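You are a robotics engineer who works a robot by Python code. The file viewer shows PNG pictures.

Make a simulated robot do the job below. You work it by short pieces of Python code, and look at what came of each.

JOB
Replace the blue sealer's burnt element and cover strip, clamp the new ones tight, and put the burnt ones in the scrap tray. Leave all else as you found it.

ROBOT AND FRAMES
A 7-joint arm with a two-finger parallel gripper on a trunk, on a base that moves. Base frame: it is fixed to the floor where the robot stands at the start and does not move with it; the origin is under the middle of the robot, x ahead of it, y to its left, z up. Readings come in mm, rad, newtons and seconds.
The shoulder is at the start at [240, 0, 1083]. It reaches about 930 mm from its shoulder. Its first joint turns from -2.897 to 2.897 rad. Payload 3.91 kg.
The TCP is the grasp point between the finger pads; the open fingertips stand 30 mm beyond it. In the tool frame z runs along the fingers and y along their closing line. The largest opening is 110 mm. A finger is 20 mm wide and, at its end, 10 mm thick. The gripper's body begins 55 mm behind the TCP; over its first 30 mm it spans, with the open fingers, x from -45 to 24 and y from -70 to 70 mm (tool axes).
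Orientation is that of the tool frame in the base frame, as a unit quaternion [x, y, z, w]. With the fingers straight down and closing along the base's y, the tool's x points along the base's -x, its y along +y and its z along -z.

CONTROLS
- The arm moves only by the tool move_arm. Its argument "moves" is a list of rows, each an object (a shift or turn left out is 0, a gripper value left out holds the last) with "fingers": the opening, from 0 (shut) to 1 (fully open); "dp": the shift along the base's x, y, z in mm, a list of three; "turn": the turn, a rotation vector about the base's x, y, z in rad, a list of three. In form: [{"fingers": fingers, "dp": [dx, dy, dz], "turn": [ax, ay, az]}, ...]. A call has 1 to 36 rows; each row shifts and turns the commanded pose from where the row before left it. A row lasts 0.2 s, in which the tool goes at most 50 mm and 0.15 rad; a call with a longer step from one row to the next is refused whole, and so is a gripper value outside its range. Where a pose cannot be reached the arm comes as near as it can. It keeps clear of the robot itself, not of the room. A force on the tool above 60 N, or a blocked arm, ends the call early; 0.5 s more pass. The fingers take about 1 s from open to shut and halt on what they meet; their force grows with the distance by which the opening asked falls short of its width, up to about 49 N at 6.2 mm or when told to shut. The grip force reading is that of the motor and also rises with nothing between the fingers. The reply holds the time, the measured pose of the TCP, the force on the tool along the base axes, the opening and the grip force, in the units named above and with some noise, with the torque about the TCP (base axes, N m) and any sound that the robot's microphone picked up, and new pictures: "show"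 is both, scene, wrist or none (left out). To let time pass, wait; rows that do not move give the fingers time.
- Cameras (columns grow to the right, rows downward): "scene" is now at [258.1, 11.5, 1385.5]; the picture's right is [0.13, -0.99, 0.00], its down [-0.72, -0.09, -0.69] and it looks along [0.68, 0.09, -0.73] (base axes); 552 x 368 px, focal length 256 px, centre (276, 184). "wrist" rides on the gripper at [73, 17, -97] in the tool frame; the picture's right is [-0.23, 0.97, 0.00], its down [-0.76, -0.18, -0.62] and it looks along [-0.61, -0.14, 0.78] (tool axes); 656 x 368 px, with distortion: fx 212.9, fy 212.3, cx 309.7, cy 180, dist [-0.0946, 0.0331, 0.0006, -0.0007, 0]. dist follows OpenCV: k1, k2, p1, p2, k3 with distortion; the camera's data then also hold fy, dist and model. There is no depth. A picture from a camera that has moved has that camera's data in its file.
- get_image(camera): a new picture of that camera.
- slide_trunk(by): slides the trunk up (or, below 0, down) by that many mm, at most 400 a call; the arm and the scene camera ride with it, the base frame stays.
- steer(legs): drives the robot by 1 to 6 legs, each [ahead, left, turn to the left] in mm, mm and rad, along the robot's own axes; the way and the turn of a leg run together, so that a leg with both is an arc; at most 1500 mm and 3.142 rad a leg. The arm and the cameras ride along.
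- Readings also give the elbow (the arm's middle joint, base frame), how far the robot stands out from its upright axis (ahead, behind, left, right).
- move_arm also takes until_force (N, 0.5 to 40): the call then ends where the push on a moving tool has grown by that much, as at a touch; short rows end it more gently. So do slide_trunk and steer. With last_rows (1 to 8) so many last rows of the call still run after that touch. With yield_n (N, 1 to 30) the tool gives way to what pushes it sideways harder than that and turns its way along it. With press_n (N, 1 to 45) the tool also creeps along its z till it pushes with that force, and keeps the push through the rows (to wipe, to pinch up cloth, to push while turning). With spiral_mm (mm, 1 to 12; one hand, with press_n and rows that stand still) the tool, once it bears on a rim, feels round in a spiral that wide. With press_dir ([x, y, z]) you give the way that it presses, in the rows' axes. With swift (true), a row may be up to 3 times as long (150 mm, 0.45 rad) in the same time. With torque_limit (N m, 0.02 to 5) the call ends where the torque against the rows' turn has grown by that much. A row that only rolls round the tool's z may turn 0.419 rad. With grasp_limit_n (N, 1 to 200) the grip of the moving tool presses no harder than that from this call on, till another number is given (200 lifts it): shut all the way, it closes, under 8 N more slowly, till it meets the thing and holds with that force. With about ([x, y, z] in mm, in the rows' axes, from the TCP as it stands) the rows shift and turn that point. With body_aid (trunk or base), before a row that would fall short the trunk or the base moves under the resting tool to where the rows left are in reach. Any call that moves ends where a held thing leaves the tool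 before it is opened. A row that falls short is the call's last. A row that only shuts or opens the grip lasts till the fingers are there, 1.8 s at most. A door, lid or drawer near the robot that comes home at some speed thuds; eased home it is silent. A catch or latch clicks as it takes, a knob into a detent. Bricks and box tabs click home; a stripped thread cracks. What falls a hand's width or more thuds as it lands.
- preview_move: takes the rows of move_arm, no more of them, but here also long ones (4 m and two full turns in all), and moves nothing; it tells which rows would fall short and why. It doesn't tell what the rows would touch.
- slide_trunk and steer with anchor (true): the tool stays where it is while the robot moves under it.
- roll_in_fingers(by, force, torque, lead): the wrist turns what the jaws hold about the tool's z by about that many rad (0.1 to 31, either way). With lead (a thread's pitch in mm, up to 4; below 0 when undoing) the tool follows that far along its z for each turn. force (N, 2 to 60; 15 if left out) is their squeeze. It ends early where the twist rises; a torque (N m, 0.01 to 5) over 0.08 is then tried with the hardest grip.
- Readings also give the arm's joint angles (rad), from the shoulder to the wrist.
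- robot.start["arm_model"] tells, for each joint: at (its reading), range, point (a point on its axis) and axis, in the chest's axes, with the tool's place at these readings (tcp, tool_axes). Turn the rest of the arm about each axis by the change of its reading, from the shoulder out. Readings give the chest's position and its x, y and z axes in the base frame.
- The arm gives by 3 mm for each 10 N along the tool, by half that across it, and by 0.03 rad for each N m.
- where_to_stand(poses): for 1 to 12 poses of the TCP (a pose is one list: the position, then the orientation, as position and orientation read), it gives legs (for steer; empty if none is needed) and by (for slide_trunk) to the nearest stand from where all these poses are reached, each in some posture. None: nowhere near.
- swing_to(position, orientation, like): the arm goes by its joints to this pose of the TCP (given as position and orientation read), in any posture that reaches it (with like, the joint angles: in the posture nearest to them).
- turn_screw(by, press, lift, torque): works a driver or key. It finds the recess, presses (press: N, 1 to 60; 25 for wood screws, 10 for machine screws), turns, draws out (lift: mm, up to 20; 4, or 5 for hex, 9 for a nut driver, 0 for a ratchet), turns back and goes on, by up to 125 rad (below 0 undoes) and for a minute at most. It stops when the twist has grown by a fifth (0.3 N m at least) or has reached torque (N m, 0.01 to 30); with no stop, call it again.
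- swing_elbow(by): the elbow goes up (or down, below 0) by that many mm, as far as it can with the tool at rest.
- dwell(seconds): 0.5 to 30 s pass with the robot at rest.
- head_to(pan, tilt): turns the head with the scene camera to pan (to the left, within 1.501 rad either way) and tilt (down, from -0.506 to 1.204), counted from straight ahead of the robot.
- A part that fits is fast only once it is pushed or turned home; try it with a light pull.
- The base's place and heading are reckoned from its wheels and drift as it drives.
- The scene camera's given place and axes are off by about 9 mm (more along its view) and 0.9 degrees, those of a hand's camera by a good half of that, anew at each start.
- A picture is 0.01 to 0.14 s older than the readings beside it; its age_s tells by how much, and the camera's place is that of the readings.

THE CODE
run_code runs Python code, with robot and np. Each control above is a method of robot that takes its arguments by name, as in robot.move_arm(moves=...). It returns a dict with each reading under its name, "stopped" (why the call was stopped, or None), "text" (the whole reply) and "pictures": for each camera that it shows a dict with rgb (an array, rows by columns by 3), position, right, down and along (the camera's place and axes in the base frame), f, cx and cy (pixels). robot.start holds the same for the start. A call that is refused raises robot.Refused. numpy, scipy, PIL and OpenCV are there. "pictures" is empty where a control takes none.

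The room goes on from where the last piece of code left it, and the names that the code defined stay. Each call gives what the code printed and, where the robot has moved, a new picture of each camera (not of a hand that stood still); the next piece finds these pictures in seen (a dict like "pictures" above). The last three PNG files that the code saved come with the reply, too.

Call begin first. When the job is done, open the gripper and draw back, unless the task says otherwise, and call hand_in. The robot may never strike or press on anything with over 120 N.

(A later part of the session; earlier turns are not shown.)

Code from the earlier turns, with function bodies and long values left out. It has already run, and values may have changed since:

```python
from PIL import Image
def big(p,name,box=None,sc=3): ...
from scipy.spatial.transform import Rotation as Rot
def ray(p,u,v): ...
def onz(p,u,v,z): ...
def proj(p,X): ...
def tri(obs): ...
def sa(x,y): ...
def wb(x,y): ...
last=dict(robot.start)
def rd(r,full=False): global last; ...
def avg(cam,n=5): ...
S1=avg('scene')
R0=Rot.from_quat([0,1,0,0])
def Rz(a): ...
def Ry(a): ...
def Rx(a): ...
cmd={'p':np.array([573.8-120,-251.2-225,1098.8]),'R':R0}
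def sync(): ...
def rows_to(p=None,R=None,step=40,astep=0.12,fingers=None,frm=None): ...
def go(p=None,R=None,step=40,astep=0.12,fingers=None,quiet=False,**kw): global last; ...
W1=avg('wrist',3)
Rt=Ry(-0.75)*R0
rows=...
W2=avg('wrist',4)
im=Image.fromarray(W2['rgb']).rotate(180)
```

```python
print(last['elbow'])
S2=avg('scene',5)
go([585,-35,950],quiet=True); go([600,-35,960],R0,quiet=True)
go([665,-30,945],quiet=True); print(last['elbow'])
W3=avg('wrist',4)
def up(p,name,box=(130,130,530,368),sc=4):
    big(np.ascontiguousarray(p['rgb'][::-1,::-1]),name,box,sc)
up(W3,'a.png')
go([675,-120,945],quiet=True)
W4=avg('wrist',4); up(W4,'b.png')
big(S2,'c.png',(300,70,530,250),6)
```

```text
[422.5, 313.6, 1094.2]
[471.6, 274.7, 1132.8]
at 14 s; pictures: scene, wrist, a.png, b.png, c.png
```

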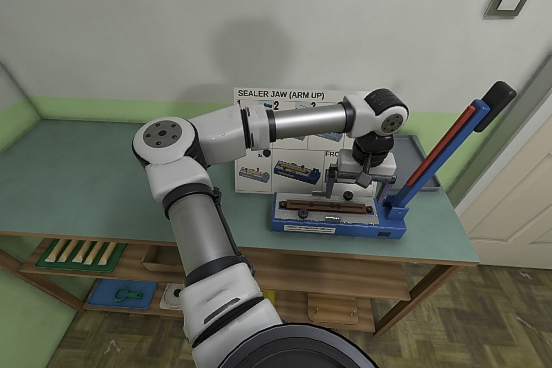

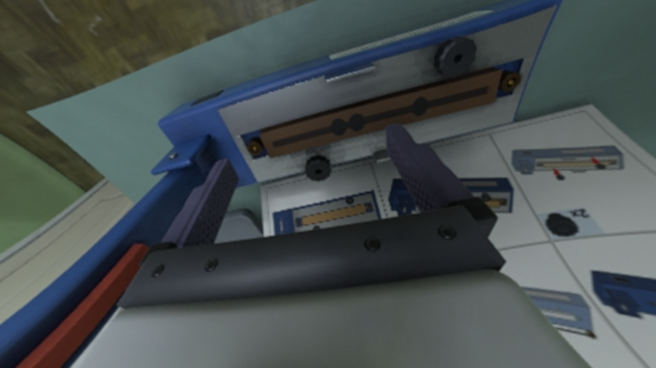

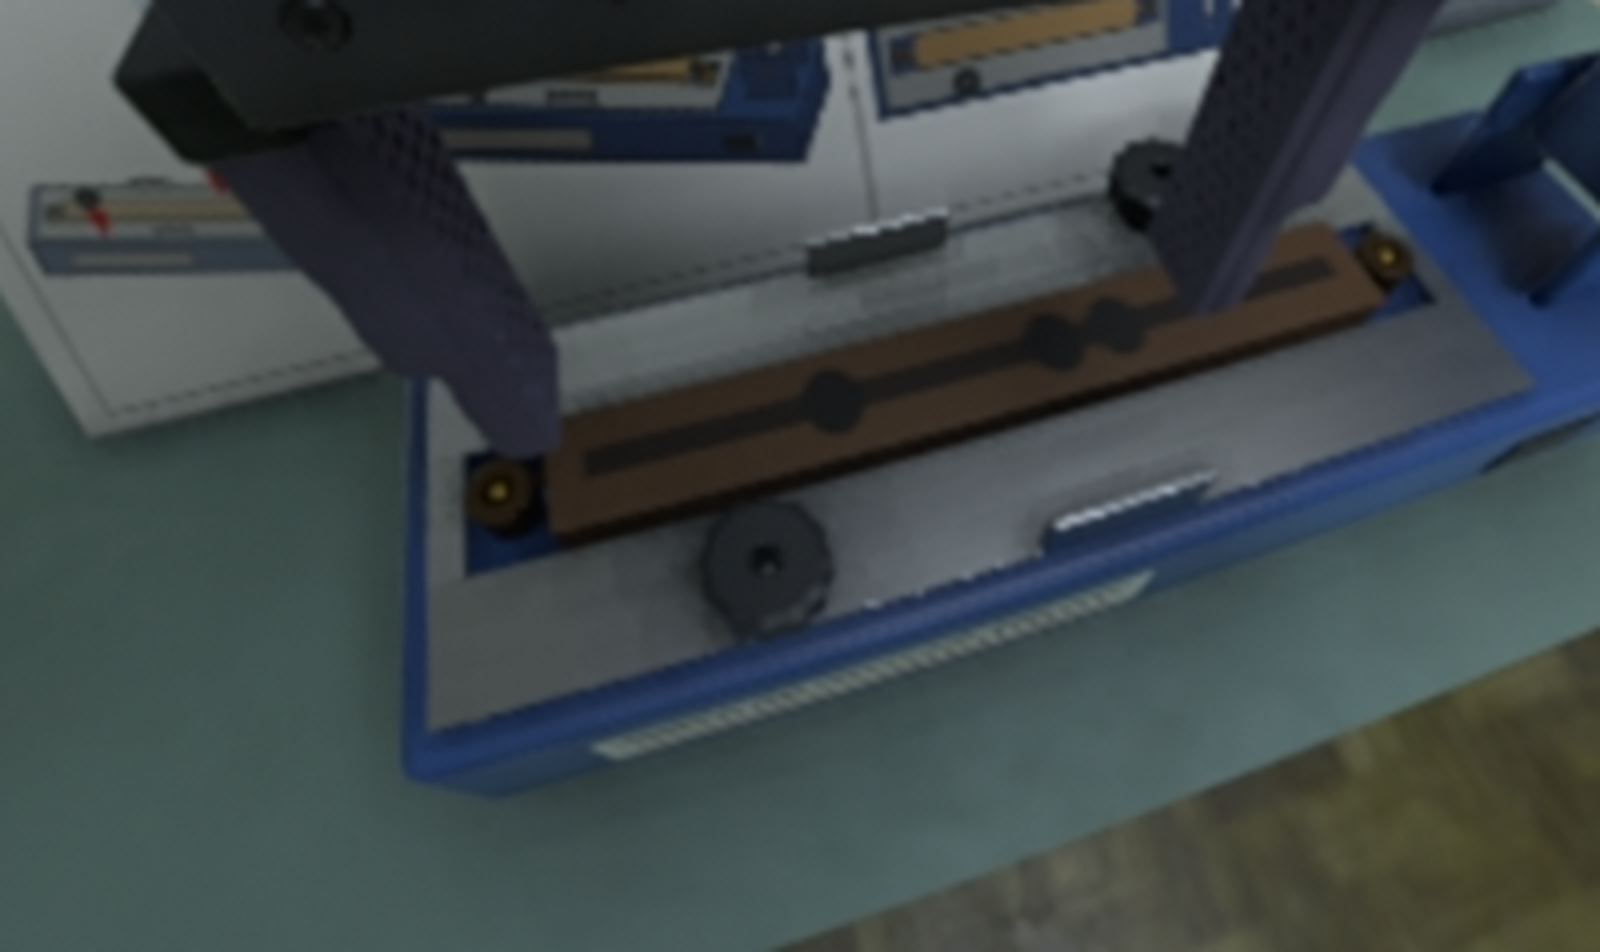

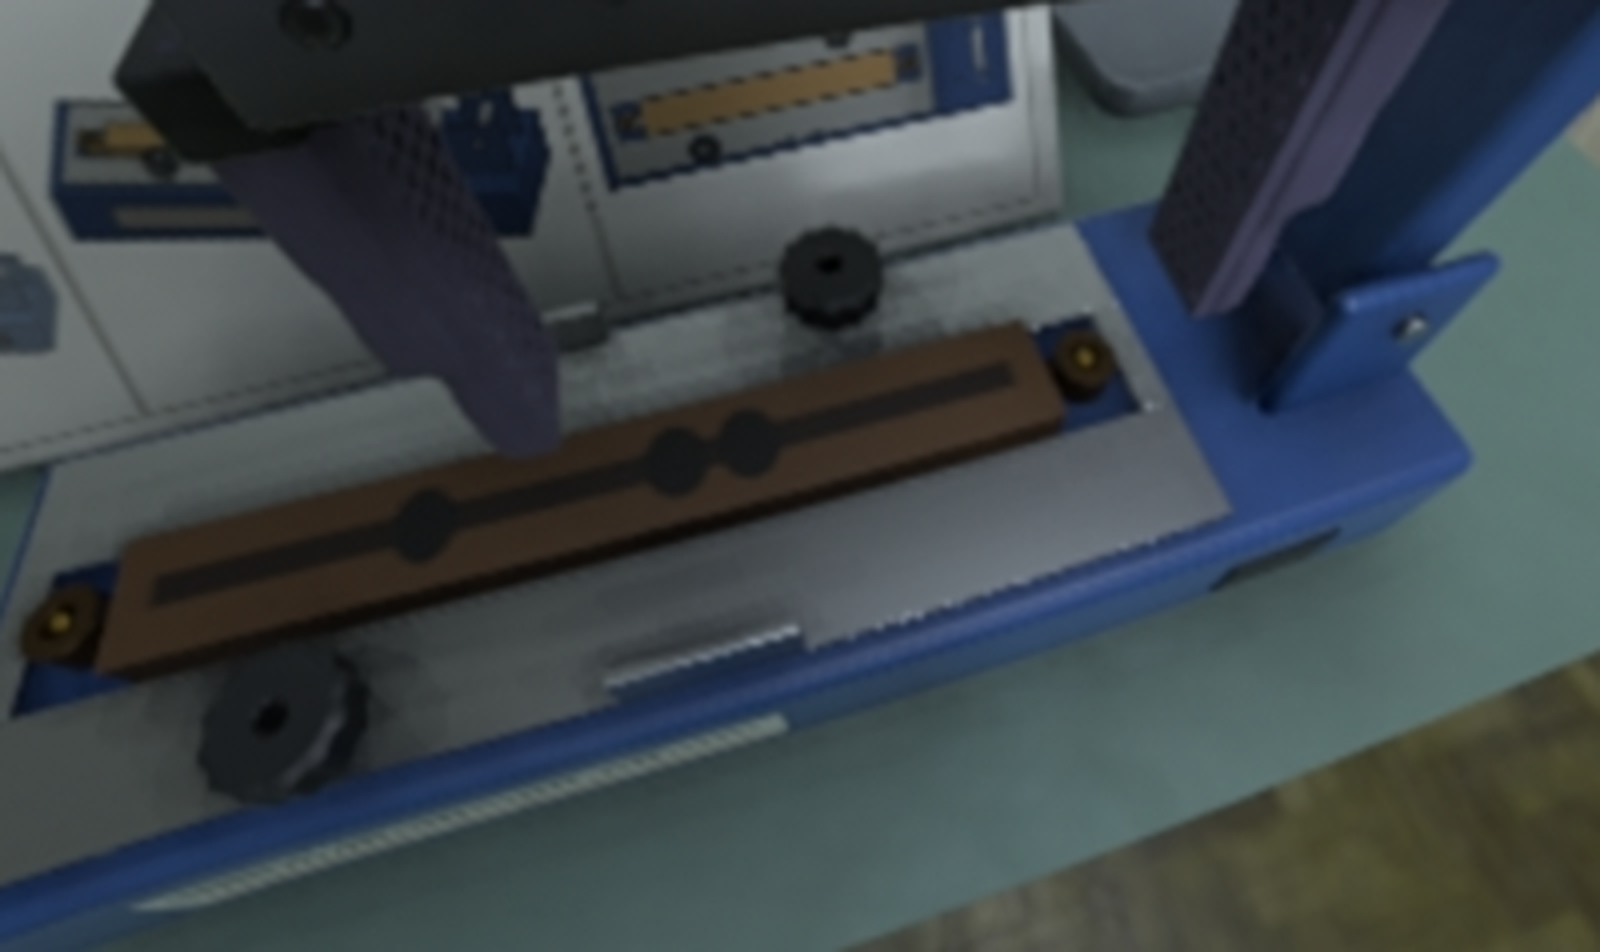

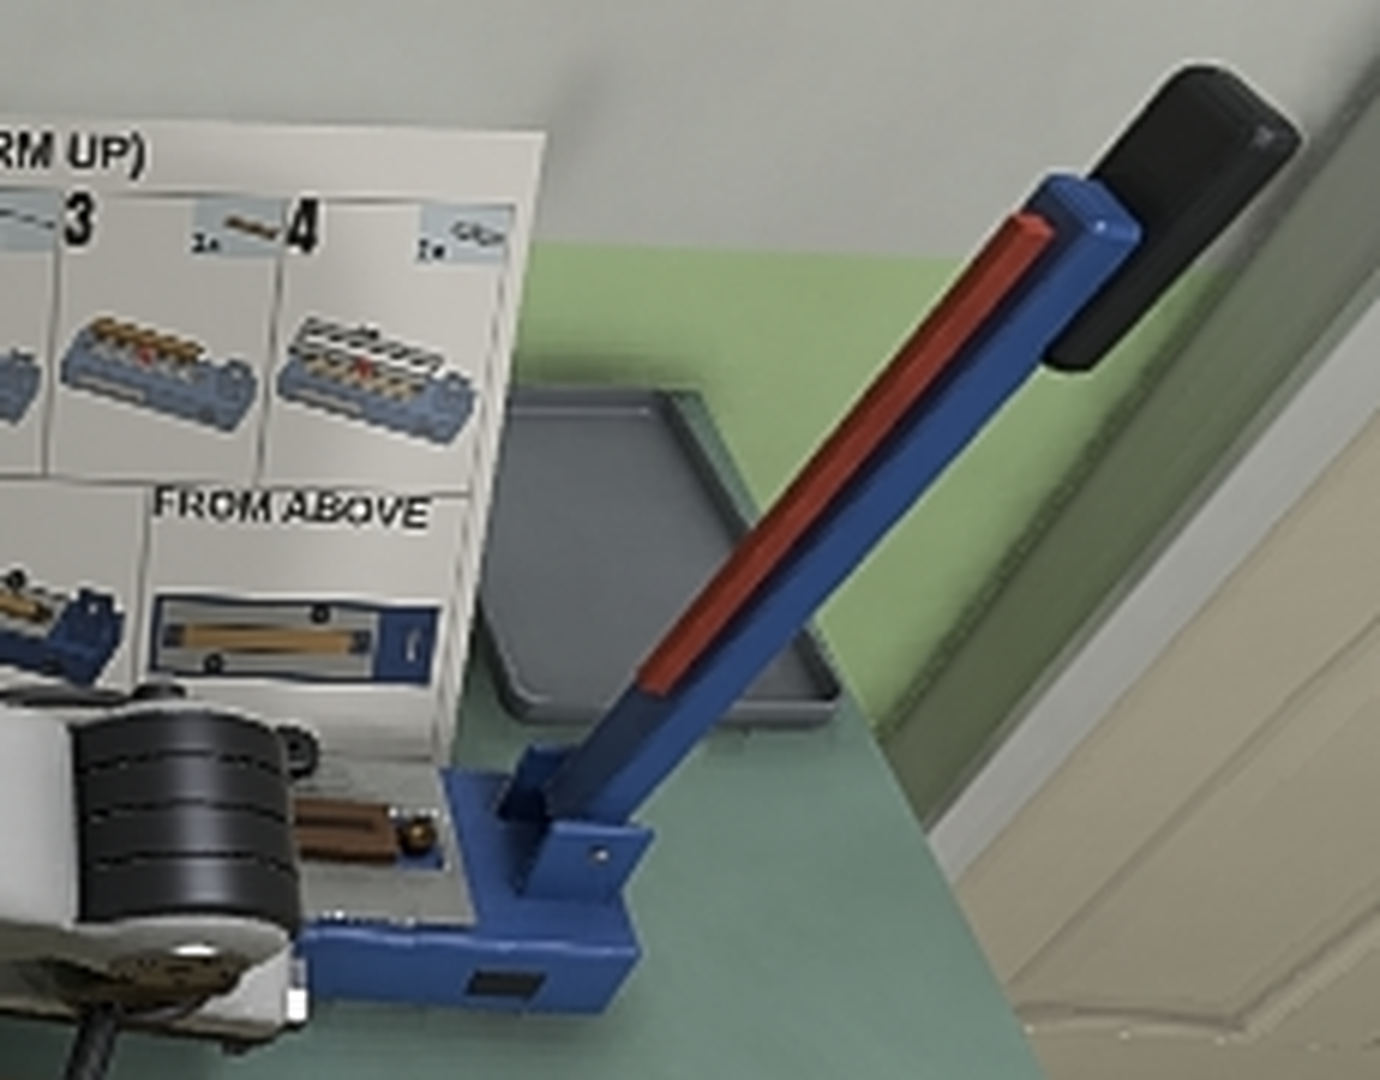

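```python
def U(p,x,y,box=(130,130),sc=4): return (p,656-(box[0]+x/sc),368-(box[1]+y/sc))
feat={
'pinL':[U(W3,498,491),U(W4,61,622)],
'pinR':[U(W3,1386,257),U(W4,1086,358)],
'nutN':[U(W3,766,558),U(W4,269,717)],
'nutF':[U(W3,1160,171),U(W4,829,265)],
'frNR':[U(W3,1535,381),U(W4,1231,513)],
'frFR':[U(W3,1349,160),U(W4,1078,226)],
'spot1':[U(W3,833,401),U(W4,423,527)],
'spot2':[U(W3,1054,342),U(W4,676,461)],
'tabN_L':[U(W3,1056,524),U(W4,606,686)],
'tabN_R':[U(W3,1213,474),U(W4,799,628)],
'tabF_R':[U(W3,947,212),U(W4,598,307)],
'stripNL':[U(W3,552,533),U(W4,97,668)],
'stripFR':[U(W3,1326,222),U(W4,1022,323)],
'winNL':[U(W3,466,576),U(W4,12,716)],
'winNR':[U(W3,1438,300),U(W4,1145,410)],
'cardBL':[U(W3,92,436),(W4,591,104),(S1,228+57/8,82+886/8)],
'cardTL':[(S1,228+50/8,82+48/8),(W1,0,0)][:1],
}
for k,v in feat.items():
    if len(v)>1: print(k,*tri(v))
print('card 5',tri([(S1,228+97/8,82+562/8),(W1,1234/2.4,515/2.4)]))
print('card 1',tri([(S1,228+90/8,82+180/8),(W1,1380/2.4,762/2.4)]))
print('card S',tri([(S1,228+98/8,82+93/8),(W1,1430/2.4,840/2.4)]))
print('new ferrule L',tri([(S1,145+273/12,120+240/12),(W1,1488/2.4,485/2.4)]))
```

```text
pinL [673.46  47.88 867.14] [0.5, 0.5]
pinR [ 685.47 -174.31  869.32] [0.1, 0.1]
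nutN [642.74  -6.61 881.97] [0.3, 0.3]
nutF [ 716.39 -119.93  881.94] [0.2, 0.2]
frNR [ 644.75 -192.02  865.87] [0.6, 0.6]
frFR [ 722.72 -188.03  866.83] [1.9, 1.9]
spot1 [676.84 -26.17 871.52] [0.5, 0.5]
spot2 [680.44 -79.13 871.33] [0.2, 0.2]
tabN_L [638.08 -63.   875.84] [0.6, 0.6]
tabN_R [640.58 -98.65 875.24] [0.3, 0.3]
tabF_R [721.41 -65.01 874.61] [0.0, 0.0]
stripNL [661.61  36.17 868.83] [0.0, 0.0]
stripFR [ 696.85 -161.76  872.66] [0.6, 0.6]
winNL [659.47  57.08 859.52] [0.3, 0.3]
winNR [ 672.44 -184.92  863.77] [0.3, 0.3]
cardBL [748.88 199.99 804.23] [0.9, 2.2, 2.8]
card 5 (array([814.97, 189.7 , 910.29]), [1.9, 1.9])
card 1 (array([ 882.63,  196.26, 1024.26]), [1.6, 1.6])
card S (array([ 895.17,  193.78, 1049.85]), [1.7, 1.7])
new ferrule L (array([967.8 , 510.24, 807.03]), [4.0, 4.0])
at 14 s; pictures: none, as the robot has not moved
```

```python
def snap(n=4):
    p=avg('wrist',n); p['cmd']=(cmd['p'].copy(),cmd['R']); return p
V={'W3':W3,'W4':W4}
go([680,-40,945],quiet=True)
go([680,-40,945],Rz(0.8)*R0,quiet=True); V['A']=snap()
go([680,-40,960],Rz(1.62)*R0,quiet=True); V['B']=snap()
go([680,20,950],quiet=True); V['C']=snap()
go([680,-70,950],quiet=True); V['D']=snap(); rd(last,True)
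ps=[robot.get_image(camera='wrist') for i in range(4)]
for q in ps: print(q['pictures']['wrist']['position'],q['pictures']['wrist']['along']*100)
print(ps[0]['text'])
up(V['A'],'a.png');up(V['B'],'b.png');up(V['C'],'c.png')
```

```text
time: 20.6
position: [677.7, -69.0, 948.9]
orientation: [0.724, -0.69, -0.001, -0.002]
contact_force: [0.4, 0.7, 0.0]
ft_torque: [0.0, -0.03, -0.02]
grip_width: 110.2
grasp_force: 0.1
joint angles: [-0.859, 1.819, 1.539, 1.995, 1.333, 1.503, 0.391]
elbow: [495.6, 241.2, 1171.7]
joints allow a turn about the tool's z of: [2.618, -3.491]
trunk travel left (down, up): [-598.0, 84.0]
robot x, y, heading: [-0.6, 1.3, 0.001]
stands out: [749.0, 340.0, 340.0, 340.0]
chest position: [140.5, 0.2, 1083.2]
chest axes: [[1.0, 0.0001, 0.0001], [-0.0001, 1.0, -0.0002], [-0.0001, 0.0002, 1.0]]
head pan, tilt: [0.129, 0.812]
[ 665.8 -142.6 1046.4] [ 11.23  61.66 -77.93]
[ 665.8 -142.6 1046.4] [ 11.23  61.66 -77.93]
[ 665.8 -142.6 1046.4] [ 11.23  61.66 -77.93]
[ 665.8 -142.6 1046.4] [ 11.23  61.66 -77.93]
taken
at 21 s; pictures: scene, wrist, a.png, b.png, c.png
```

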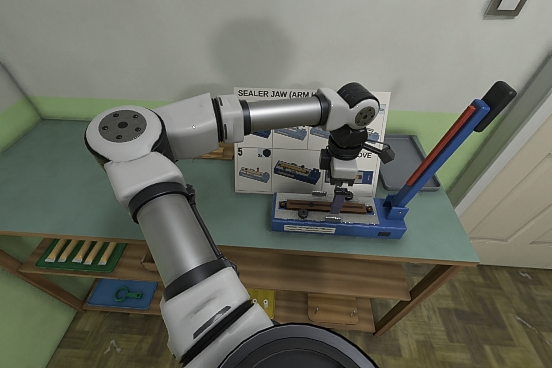

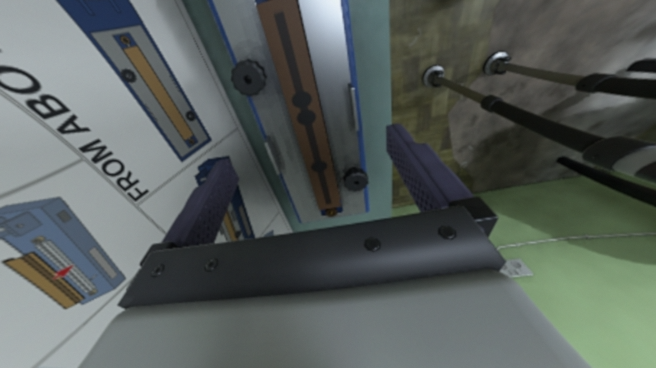

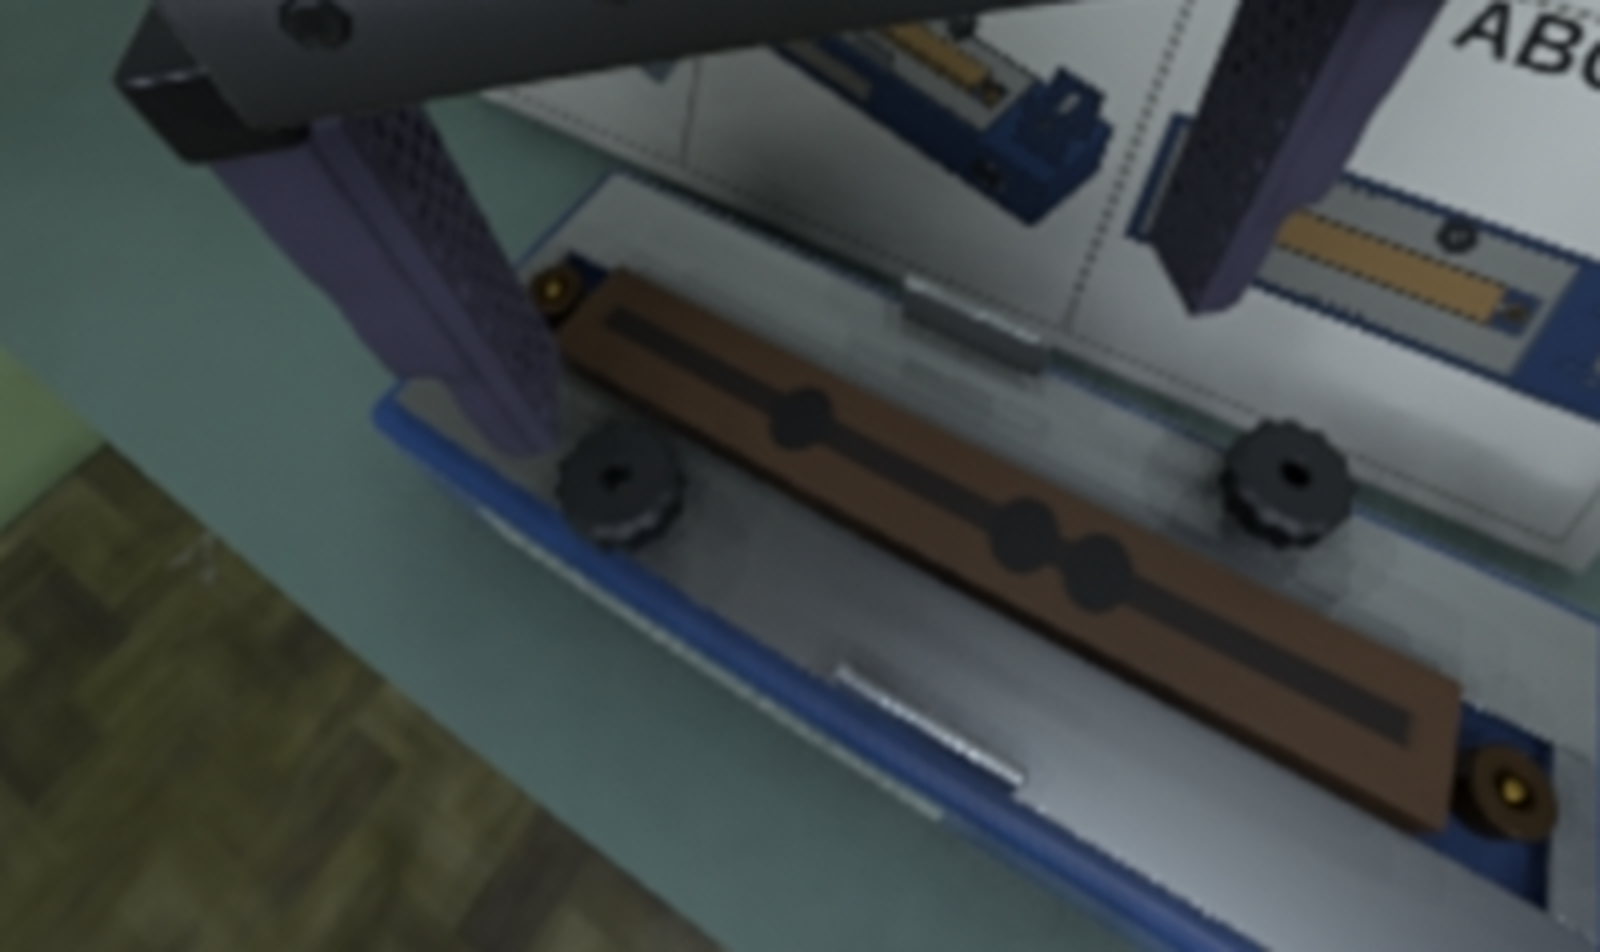

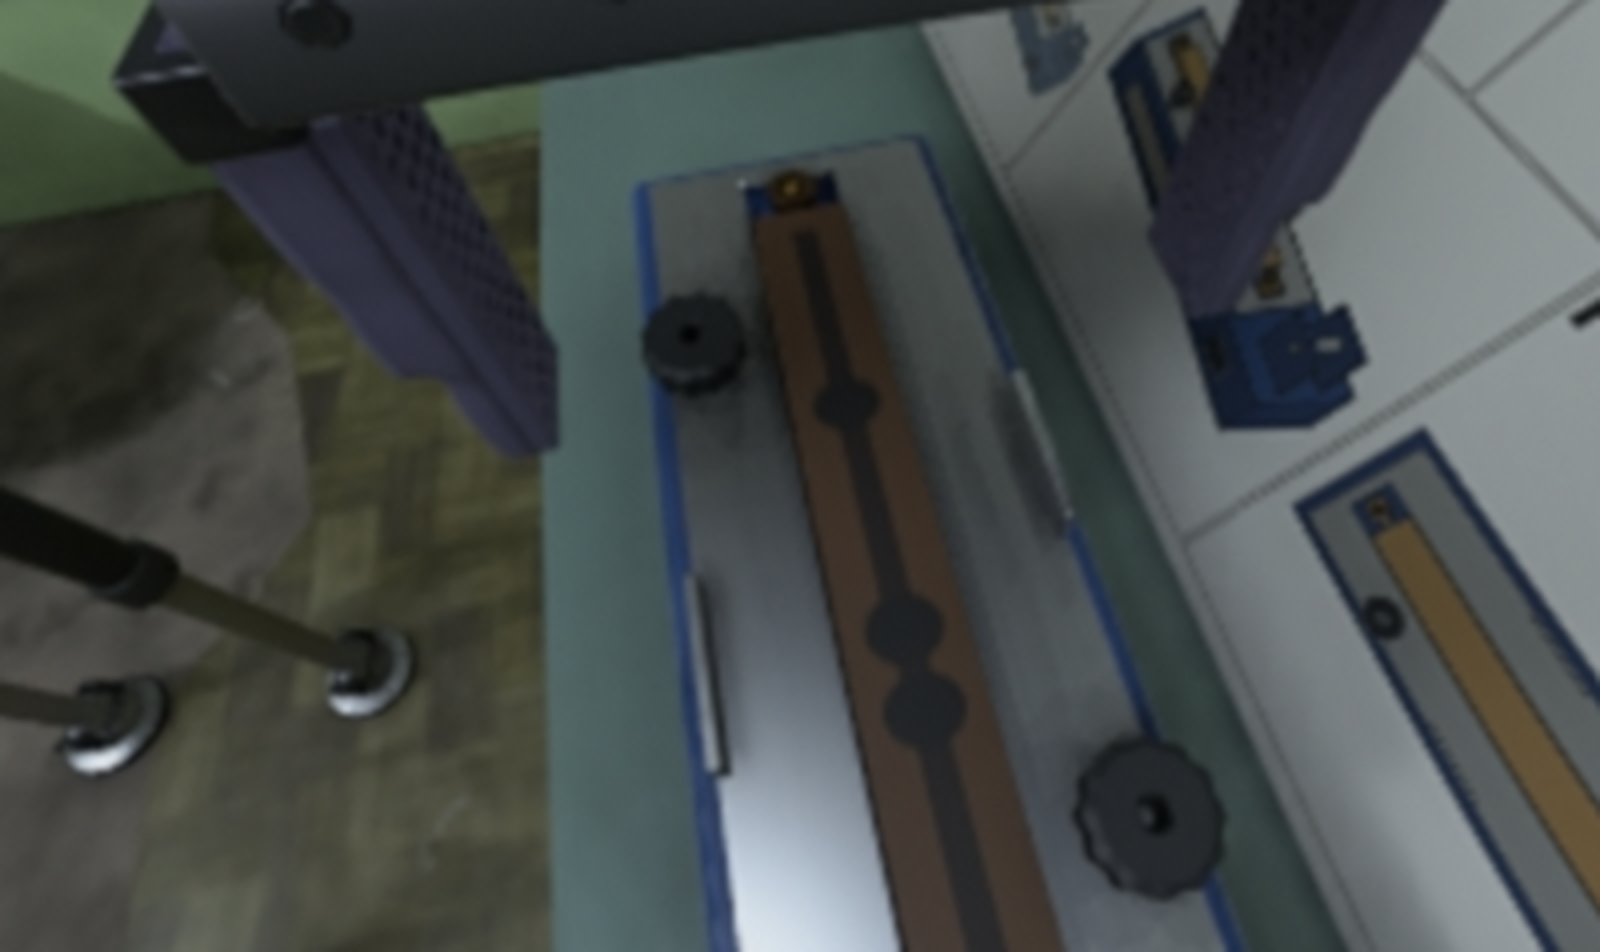

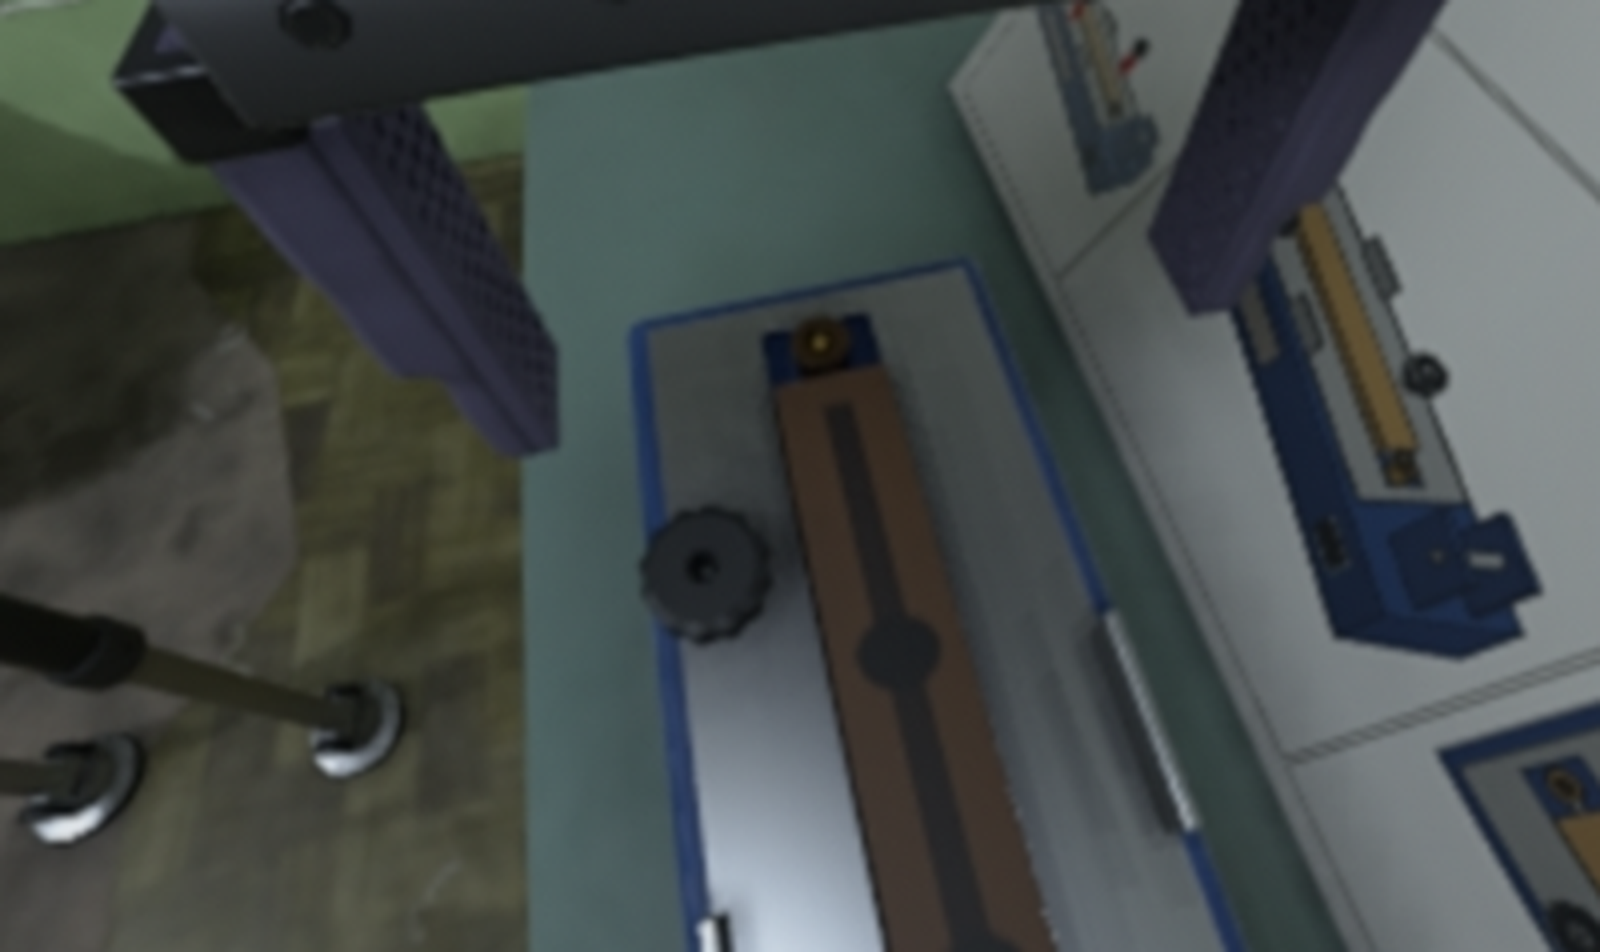

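```python
go([680,-55,950],Rz(3.0)*R0,quiet=True); V['E']=snap(); 
go([680,-55,950],Rz(3.9)*R0,quiet=True); V['F']=snap()
go([680,-95,950],Rz(4.76)*R0,quiet=True); V['G']=snap(); rd(last); print(last['joint angles'])
up(V['E'],'a.png');up(V['F'],'b.png');up(V['G'],'c.png')
```

```text
t 27.3 pos [678.8, -95.5, 949.2] q [0.689, 0.725, 0.0, 0.0] F [0.0, -0.2, 0.5] T [-0.02, -0.01, 0.0] w 110.2 gf 0.1 stop None
   > joints allow a turn about the tool's z of: [5.76, -0.349]
[-0.791, 1.946, 1.632, 1.979, 1.246, 1.372, -2.763]
at 27 s; pictures: scene, wrist, a.png, b.png, c.png
```

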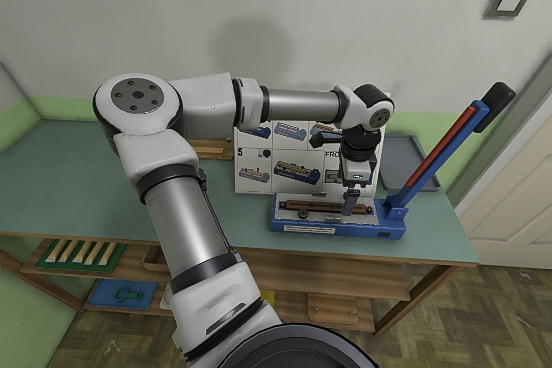

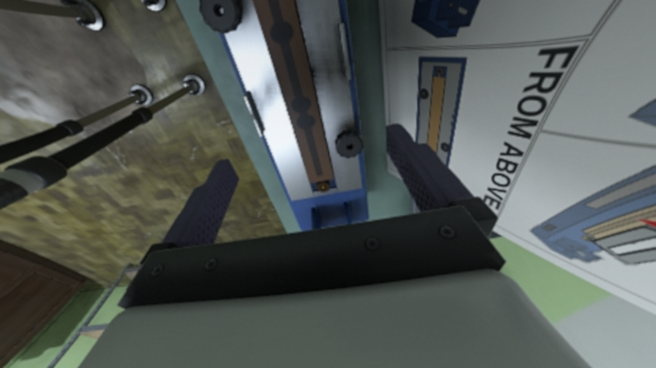

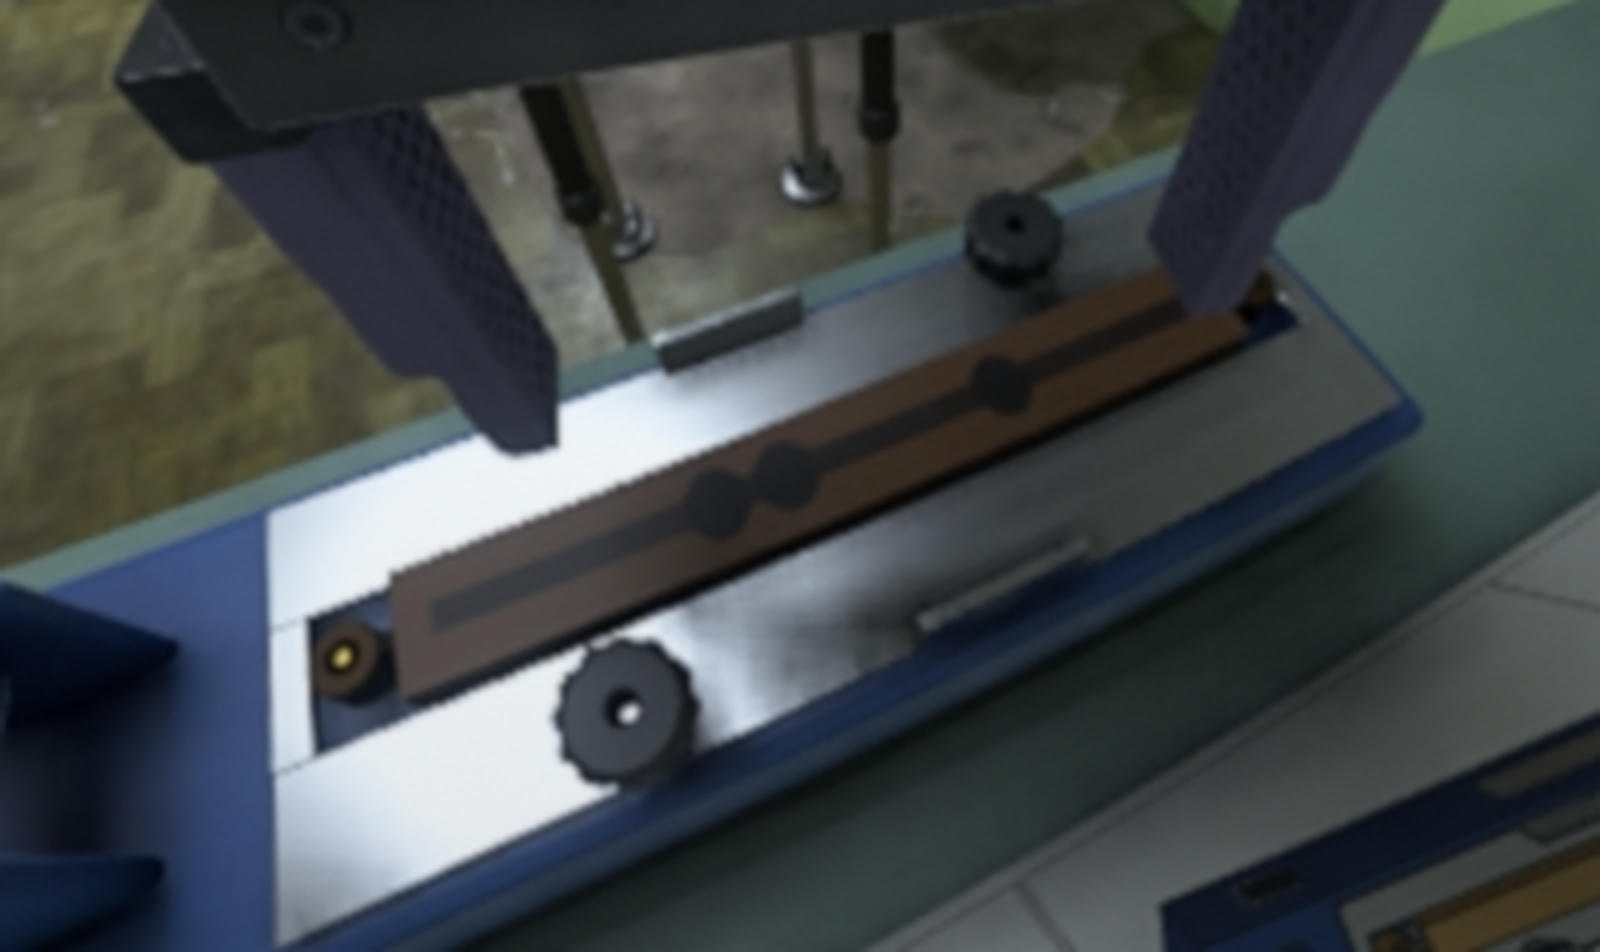

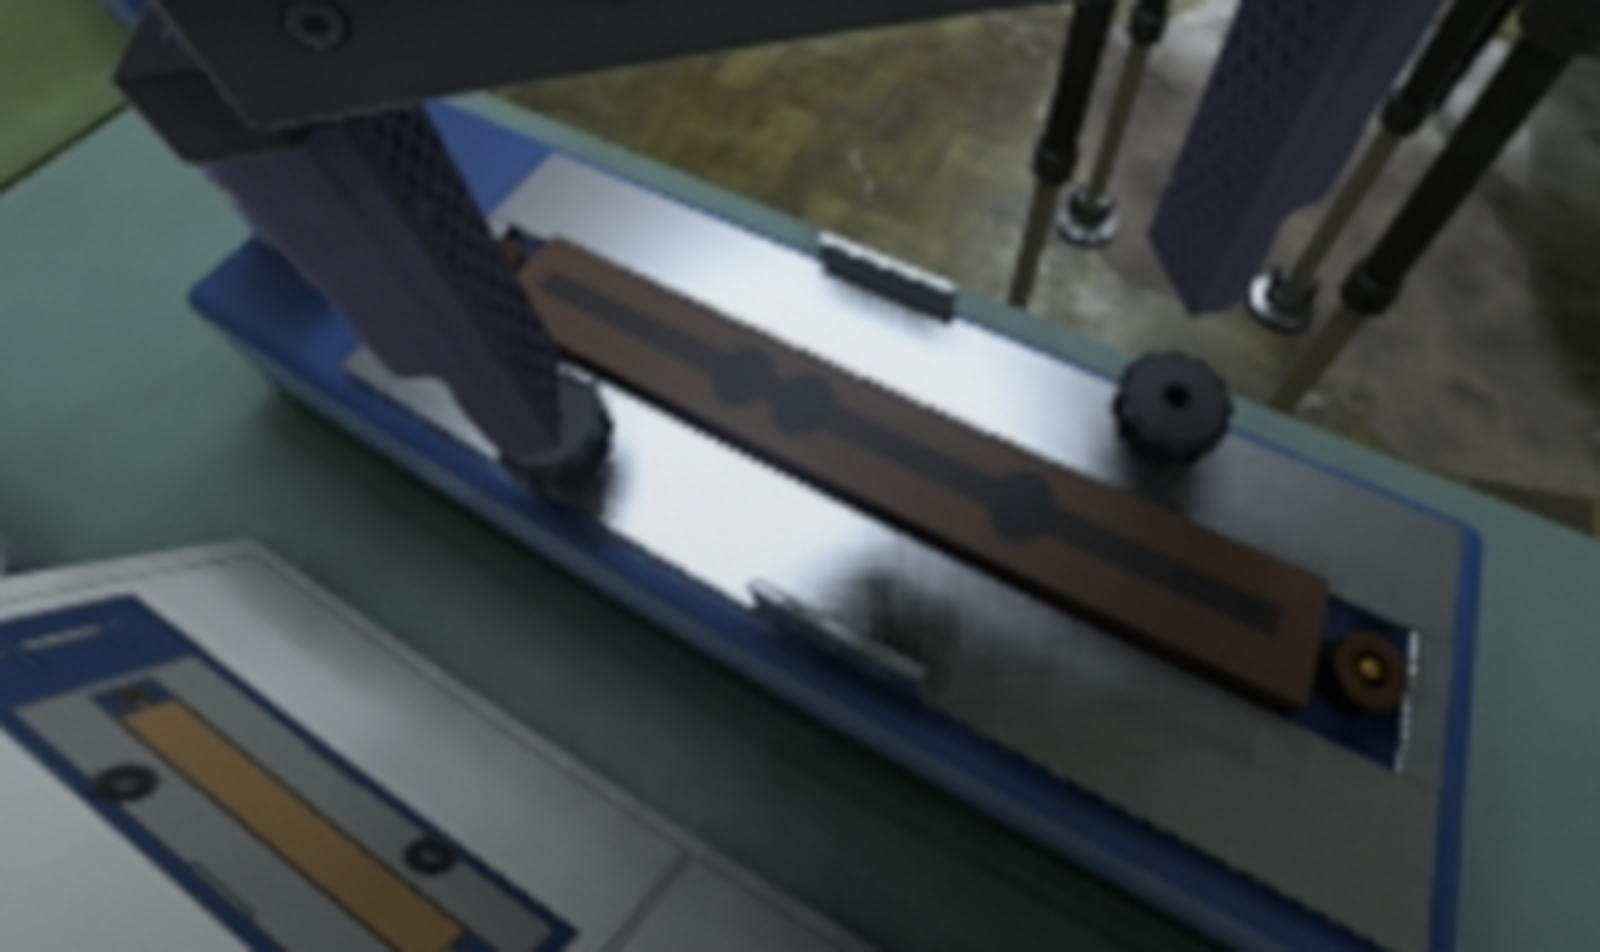

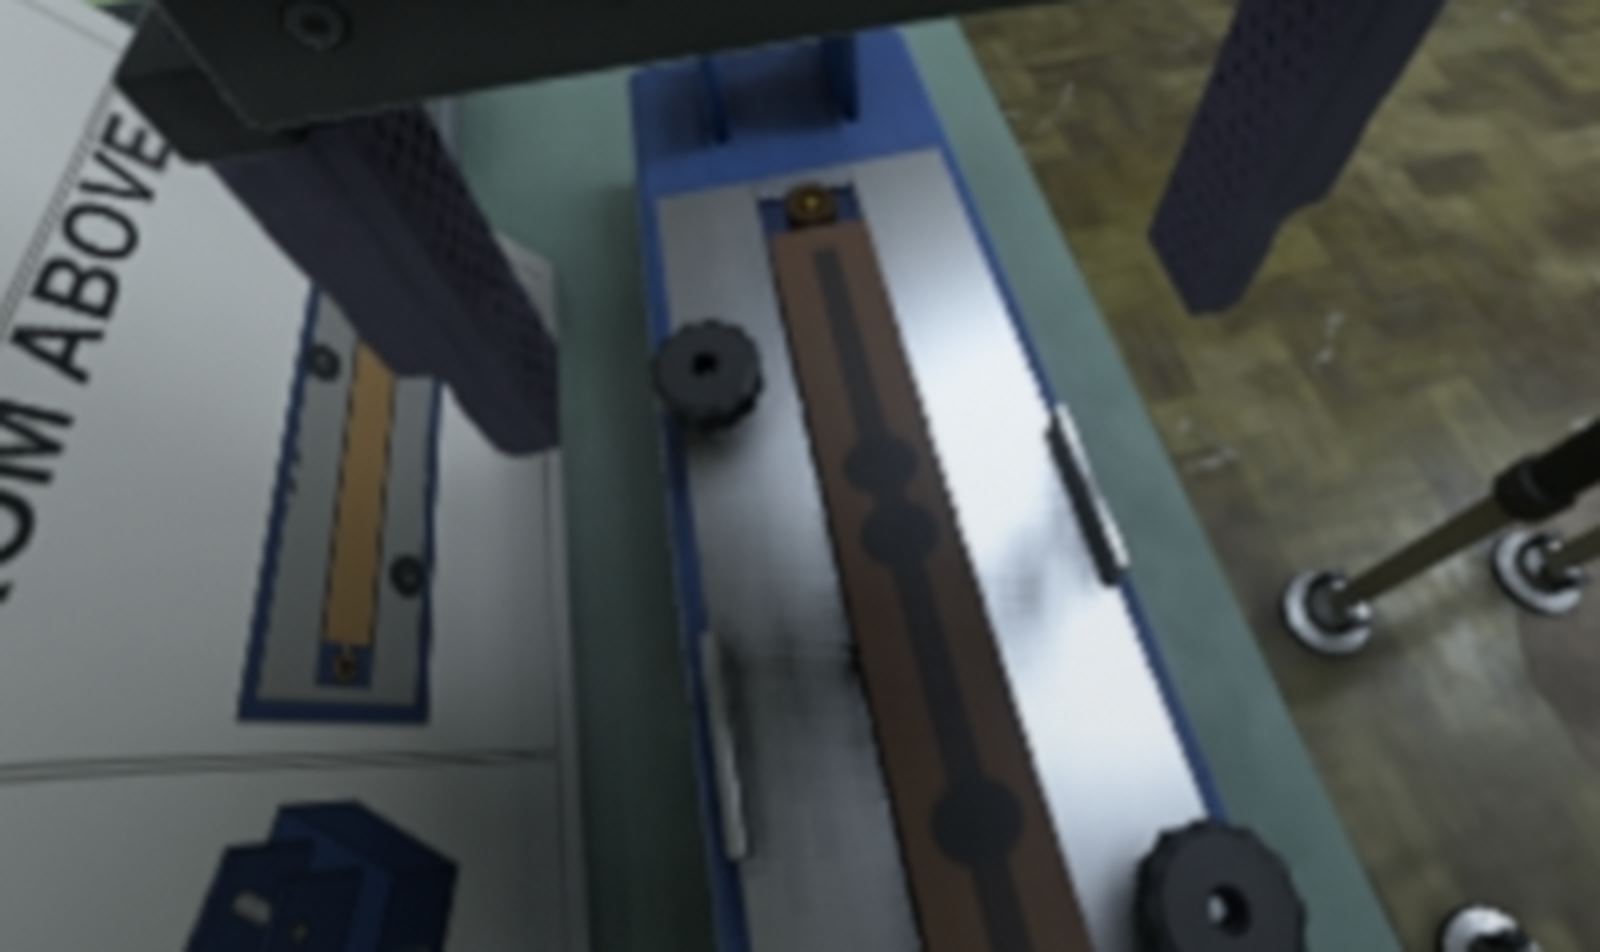

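```python
from scipy.optimize import least_squares
O={
'pinL':dict(W3=(498,491),W4=(61,622),A=(553,289),B=(792,187),C=(821,342),F=(1370,668)),
'pinR':dict(W3=(1386,257),W4=(1086,358),A=(1514,791),E=(343,657),G=(812,203)),
'nutN':dict(W3=(766,558),W4=(269,717),A=(615,475),B=(690,333),C=(702,566),E=(1014,223),F=(1176,396),G=(1226,908)),
'nutF':dict(W3=(1160,171),W4=(829,265),A=(1295,473),B=(1155,816),E=(623,708),G=(705,363)),
'spot1':dict(W3=(833,401),W4=(423,527),A=(801,419),B=(847,403),C=(899,653),E=(1002,385),F=(1022,505),G=(977,820)),
'spot2':dict(W3=(1054,342),W4=(676,461),A=(1025,536),B=(904,628),E=(786,475),F=(804,404),G=(898,533)),
'spot3':dict(W3=(1116,325),W4=(749,444),A=(1096,573),B=(924,710),E=(718,502),F=(745,375),G=(881,465)),
'frNR':dict(W3=(1535,381),W4=(1231,513),E=(267,513),F=(553,153),G=(940,148)),
'frFR':dict(W4=(1078,226),E=(277,947),F=(345,365),G=(657,200)),
'frFL':dict(W4=(52,465),A=(618,174),B=(916,141),C=(965,266),E=(1401,402)),
'frNL':dict(W3=(428,735),A=(393,400),B=(650,186),C=(645,332),F=(1463,527)),
'stNL':dict(W3=(552,533),W4=(97,668),B=(755,219),C=(775,388),F=(1328,580)),
'stFR':dict(W3=(1326,222),W4=(1022,323),A=(1462,686),E=(404,697),G=(775,237)),
'stFL':dict(W4=(126,545),A=(620,268),B=(843,207),C=(886,368),E=(1248,333),F=(1308,703)),
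'stNR':dict(W3=(1384,305),W4=(1065,418),A=(1443,826),E=(392,575),F=(556,237),G=(864,224)),
}
CAL=np.zeros(6)
def fix(p,c=None):
    c=CAL if c is None else c
    M=np.stack([p['right'],p['down'],p['along']],1)
    u,_,vt=np.linalg.svd(M); M=u@vt
    q=dict(p); q['position']=np.array(p['position'])+M@c[:3]
    M2=M@Rot.from_rotvec(c[3:6]).as_matrix()
    q['right'],q['down'],q['along']=M2.T
    return q
names=list(O); vn=list(V)
X0=np.array([tri([U(V[k],*xy) for k,xy in O[n].items()])[0] for n in names])
def res(x,pv=True):
    c=x[:6]; X=x[6:6+3*len(names)].reshape(-1,3); dv=x[6+3*len(names):].reshape(-1,6)
    F={k:fix(fix(V[k],c),dv[i]) for i,k in enumerate(vn)}
    r=[]
    for n,P in zip(names,X):
        for k,xy in O[n].items():
            _,u,v=U(V[k],*xy); r+=list((proj(F[k],P)[0]-[u,v])/0.4)
    r+=list(c[:3]/4)+list(c[3:]/0.008)
    r+=list((dv[:,:3]/0.3).ravel())+list((dv[:,3:]/0.0015).ravel())
    return np.array(r)
x0=np.r_[np.zeros(6),X0.ravel(),np.zeros(6*len(vn))]
print('rms0',np.sqrt(np.mean(res(x0)**2)))
sol=least_squares(res,x0,loss='soft_l1',x_scale='jac')
print('rms',np.sqrt(np.mean(sol.fun**2)))
CAL=sol.x[:6].copy(); print(CAL[:3],CAL[3:]*1000)
cov=np.linalg.inv(sol.jac.T@sol.jac); sd=np.sqrt(np.diag(cov)); print('sd',sd[:3],sd[3:6]*1000)
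P={n:X for n,X in zip(names,sol.x[6:6+3*len(names)].reshape(-1,3))}
for i,n in enumerate(names): print(n,P[n],sd[6+3*i:9+3*i])
print(sol.x[6+3*len(names):].reshape(-1,6)*[1,1,1,1e3,1e3,1e3])
```

```text
rms0 5.581328513168331
rms 0.7320308492811204
[ 1.85 -2.88 -1.93] [-0.06  1.25  7.87]
sd [0.46 3.11 3.87] [2.68 3.1  3.72]
pinL [670.82  50.48 868.35] [0.55 0.58 5.03]
pinR [ 681.94 -171.39  868.21] [0.57 0.65 5.03]
nutN [640.24  -3.27 881.88] [0.37 0.35 5.  ]
nutF [ 713.1  -117.54  881.18] [0.41 0.43 5.01]
spot1 [674.56 -22.93 870.71] [0.27 0.26 5.01]
spot2 [677.42 -76.07 870.7 ] [0.25 0.25 5.01]
spot3 [678.02 -91.78 870.72] [0.27 0.29 5.01]
frNR [ 641.57 -190.1   862.96] [0.68 0.82 5.05]
frFR [ 724.98 -186.7   861.31] [0.69 0.94 5.08]
frFL [712.56  70.54 861.05] [0.73 1.05 5.08]
frNL [627.52  66.04 861.31] [0.65 0.72 5.06]
stNL [658.72  38.56 870.51] [0.53 0.55 5.04]
stFR [ 694.11 -159.41  870.38] [0.56 0.61 5.03]
stFL [684.02  40.35 869.58] [0.53 0.64 5.04]
stNR [ 668.91 -160.75  869.24] [0.53 0.61 5.03]
[[-0.01 -0.13  0.18  0.38 -0.36  0.34]
 [-0.05 -0.04  0.05  0.7  -0.5   0.42]
 [-0.36  0.14 -0.03 -1.36 -1.07  0.34]
 [ 0.04 -0.13  0.23  0.77  1.11 -1.63]
 [ 0.21  0.01  0.07 -0.17  1.24  0.15]
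 [ 0.   -0.   -0.    0.   -0.    0.  ]
 [-0.    0.19 -0.08 -0.56 -0.67 -0.42]
 [ 0.25 -0.02 -0.1  -0.09  0.5   3.45]
 [-0.11 -0.01 -0.55  0.09  0.03 -1.09]]
at 27 s; pictures: none, as the robot has not moved
```

```python
go([670,0,960],Rz(3.2)*R0,quiet=True); go([660,100,960],Rz(1.6)*R0,quiet=True); go([650,300,960],R0,quiet=True)
print(last['joint angles'],last['elbow'])
rows,_,_=rows_to([880,380,900],Ry(-0.5)*R0); t=robot.preview_move(moves=rows)['text']; print(t)
if 'every row' in t:
    go([740,380,940],Ry(-0.25)*R0,quiet=True); go([880,380,900],Ry(-0.5)*R0); print(last['joint angles'],last['elbow'])
    V['N1']=snap(); up(V['N1'],'a.png',(100,130,560,368),3.5)
```

```text
[-1.508, 1.613, 1.403, 1.758, 1.496, 1.73, 2.889] [295.7, 358.6, 1101.5]
would fall short: row 4, 5, 6, 7 (row 4: joint 7 at its end (1 is at the shoulder); short by 26.0 mm and 0.052 rad; another posture of the arm reaches the last pose; with body_aid the robot looks for a place from which the rows are in reach)
at 37 s; pictures: scene, wrist
```

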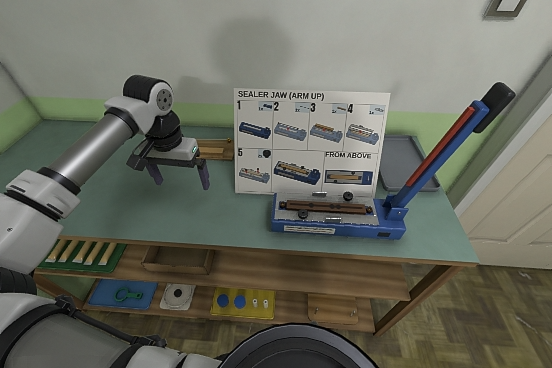

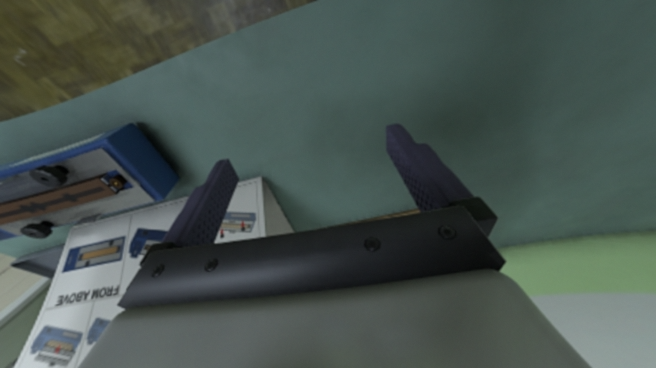

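```python
S3=avg('scene',5)
rd(robot.swing_elbow(by=150)); print(last['joint angles'],last['elbow'])
go([740,380,940],Rz(0.2)*Ry(-0.25)*R0,quiet=True); print(last['joint angles'],last['elbow'])
Rv=Rz(0.22)*Ry(-0.5)*R0
rows,_,_=rows_to([870,380,900],Rv); t=robot.preview_move(moves=rows)['text']; print(t)
if 'every row' in t:
    go([870,380,900],Rv); print(last['joint angles'],last['elbow'])
    V['N1']=snap(); up(V['N1'],'a.png',(100,130,560,368),3.5)
```

```text
t 37.9 pos [649.4, 299.0, 960.1] q [0.002, 1.0, -0.001, -0.002] F [-0.6, 1.4, -0.8] T [0.0, -0.01, 0.0] w 110.2 gf 0.2 stop None
   > out of reach, approached as far as the arm can: row 1
[-1.517, 1.951, 1.686, 1.758, 1.211, 1.4, 2.958] [294.2, 331.1, 1213.5]
[-1.41, 1.798, 1.693, 1.45, 1.381, 1.241, 2.915] [331.4, 342.4, 1160.4]
every row is in reach
t 40.4 pos [868.4, 378.5, 897.3] q [-0.104, 0.964, 0.027, 0.244] F [0.4, 0.7, -0.4] T [-0.02, -0.05, -0.01] w 110.2 gf 0.1 stop None
   > joints allow a turn about the tool's z of: [0.0, -5.934]
[-1.162, 1.66, 1.724, 1.155, 1.538, 0.979, 2.909] [414.3, 316.1, 1112.9]
at 40 s; pictures: scene, wrist, a.png
```

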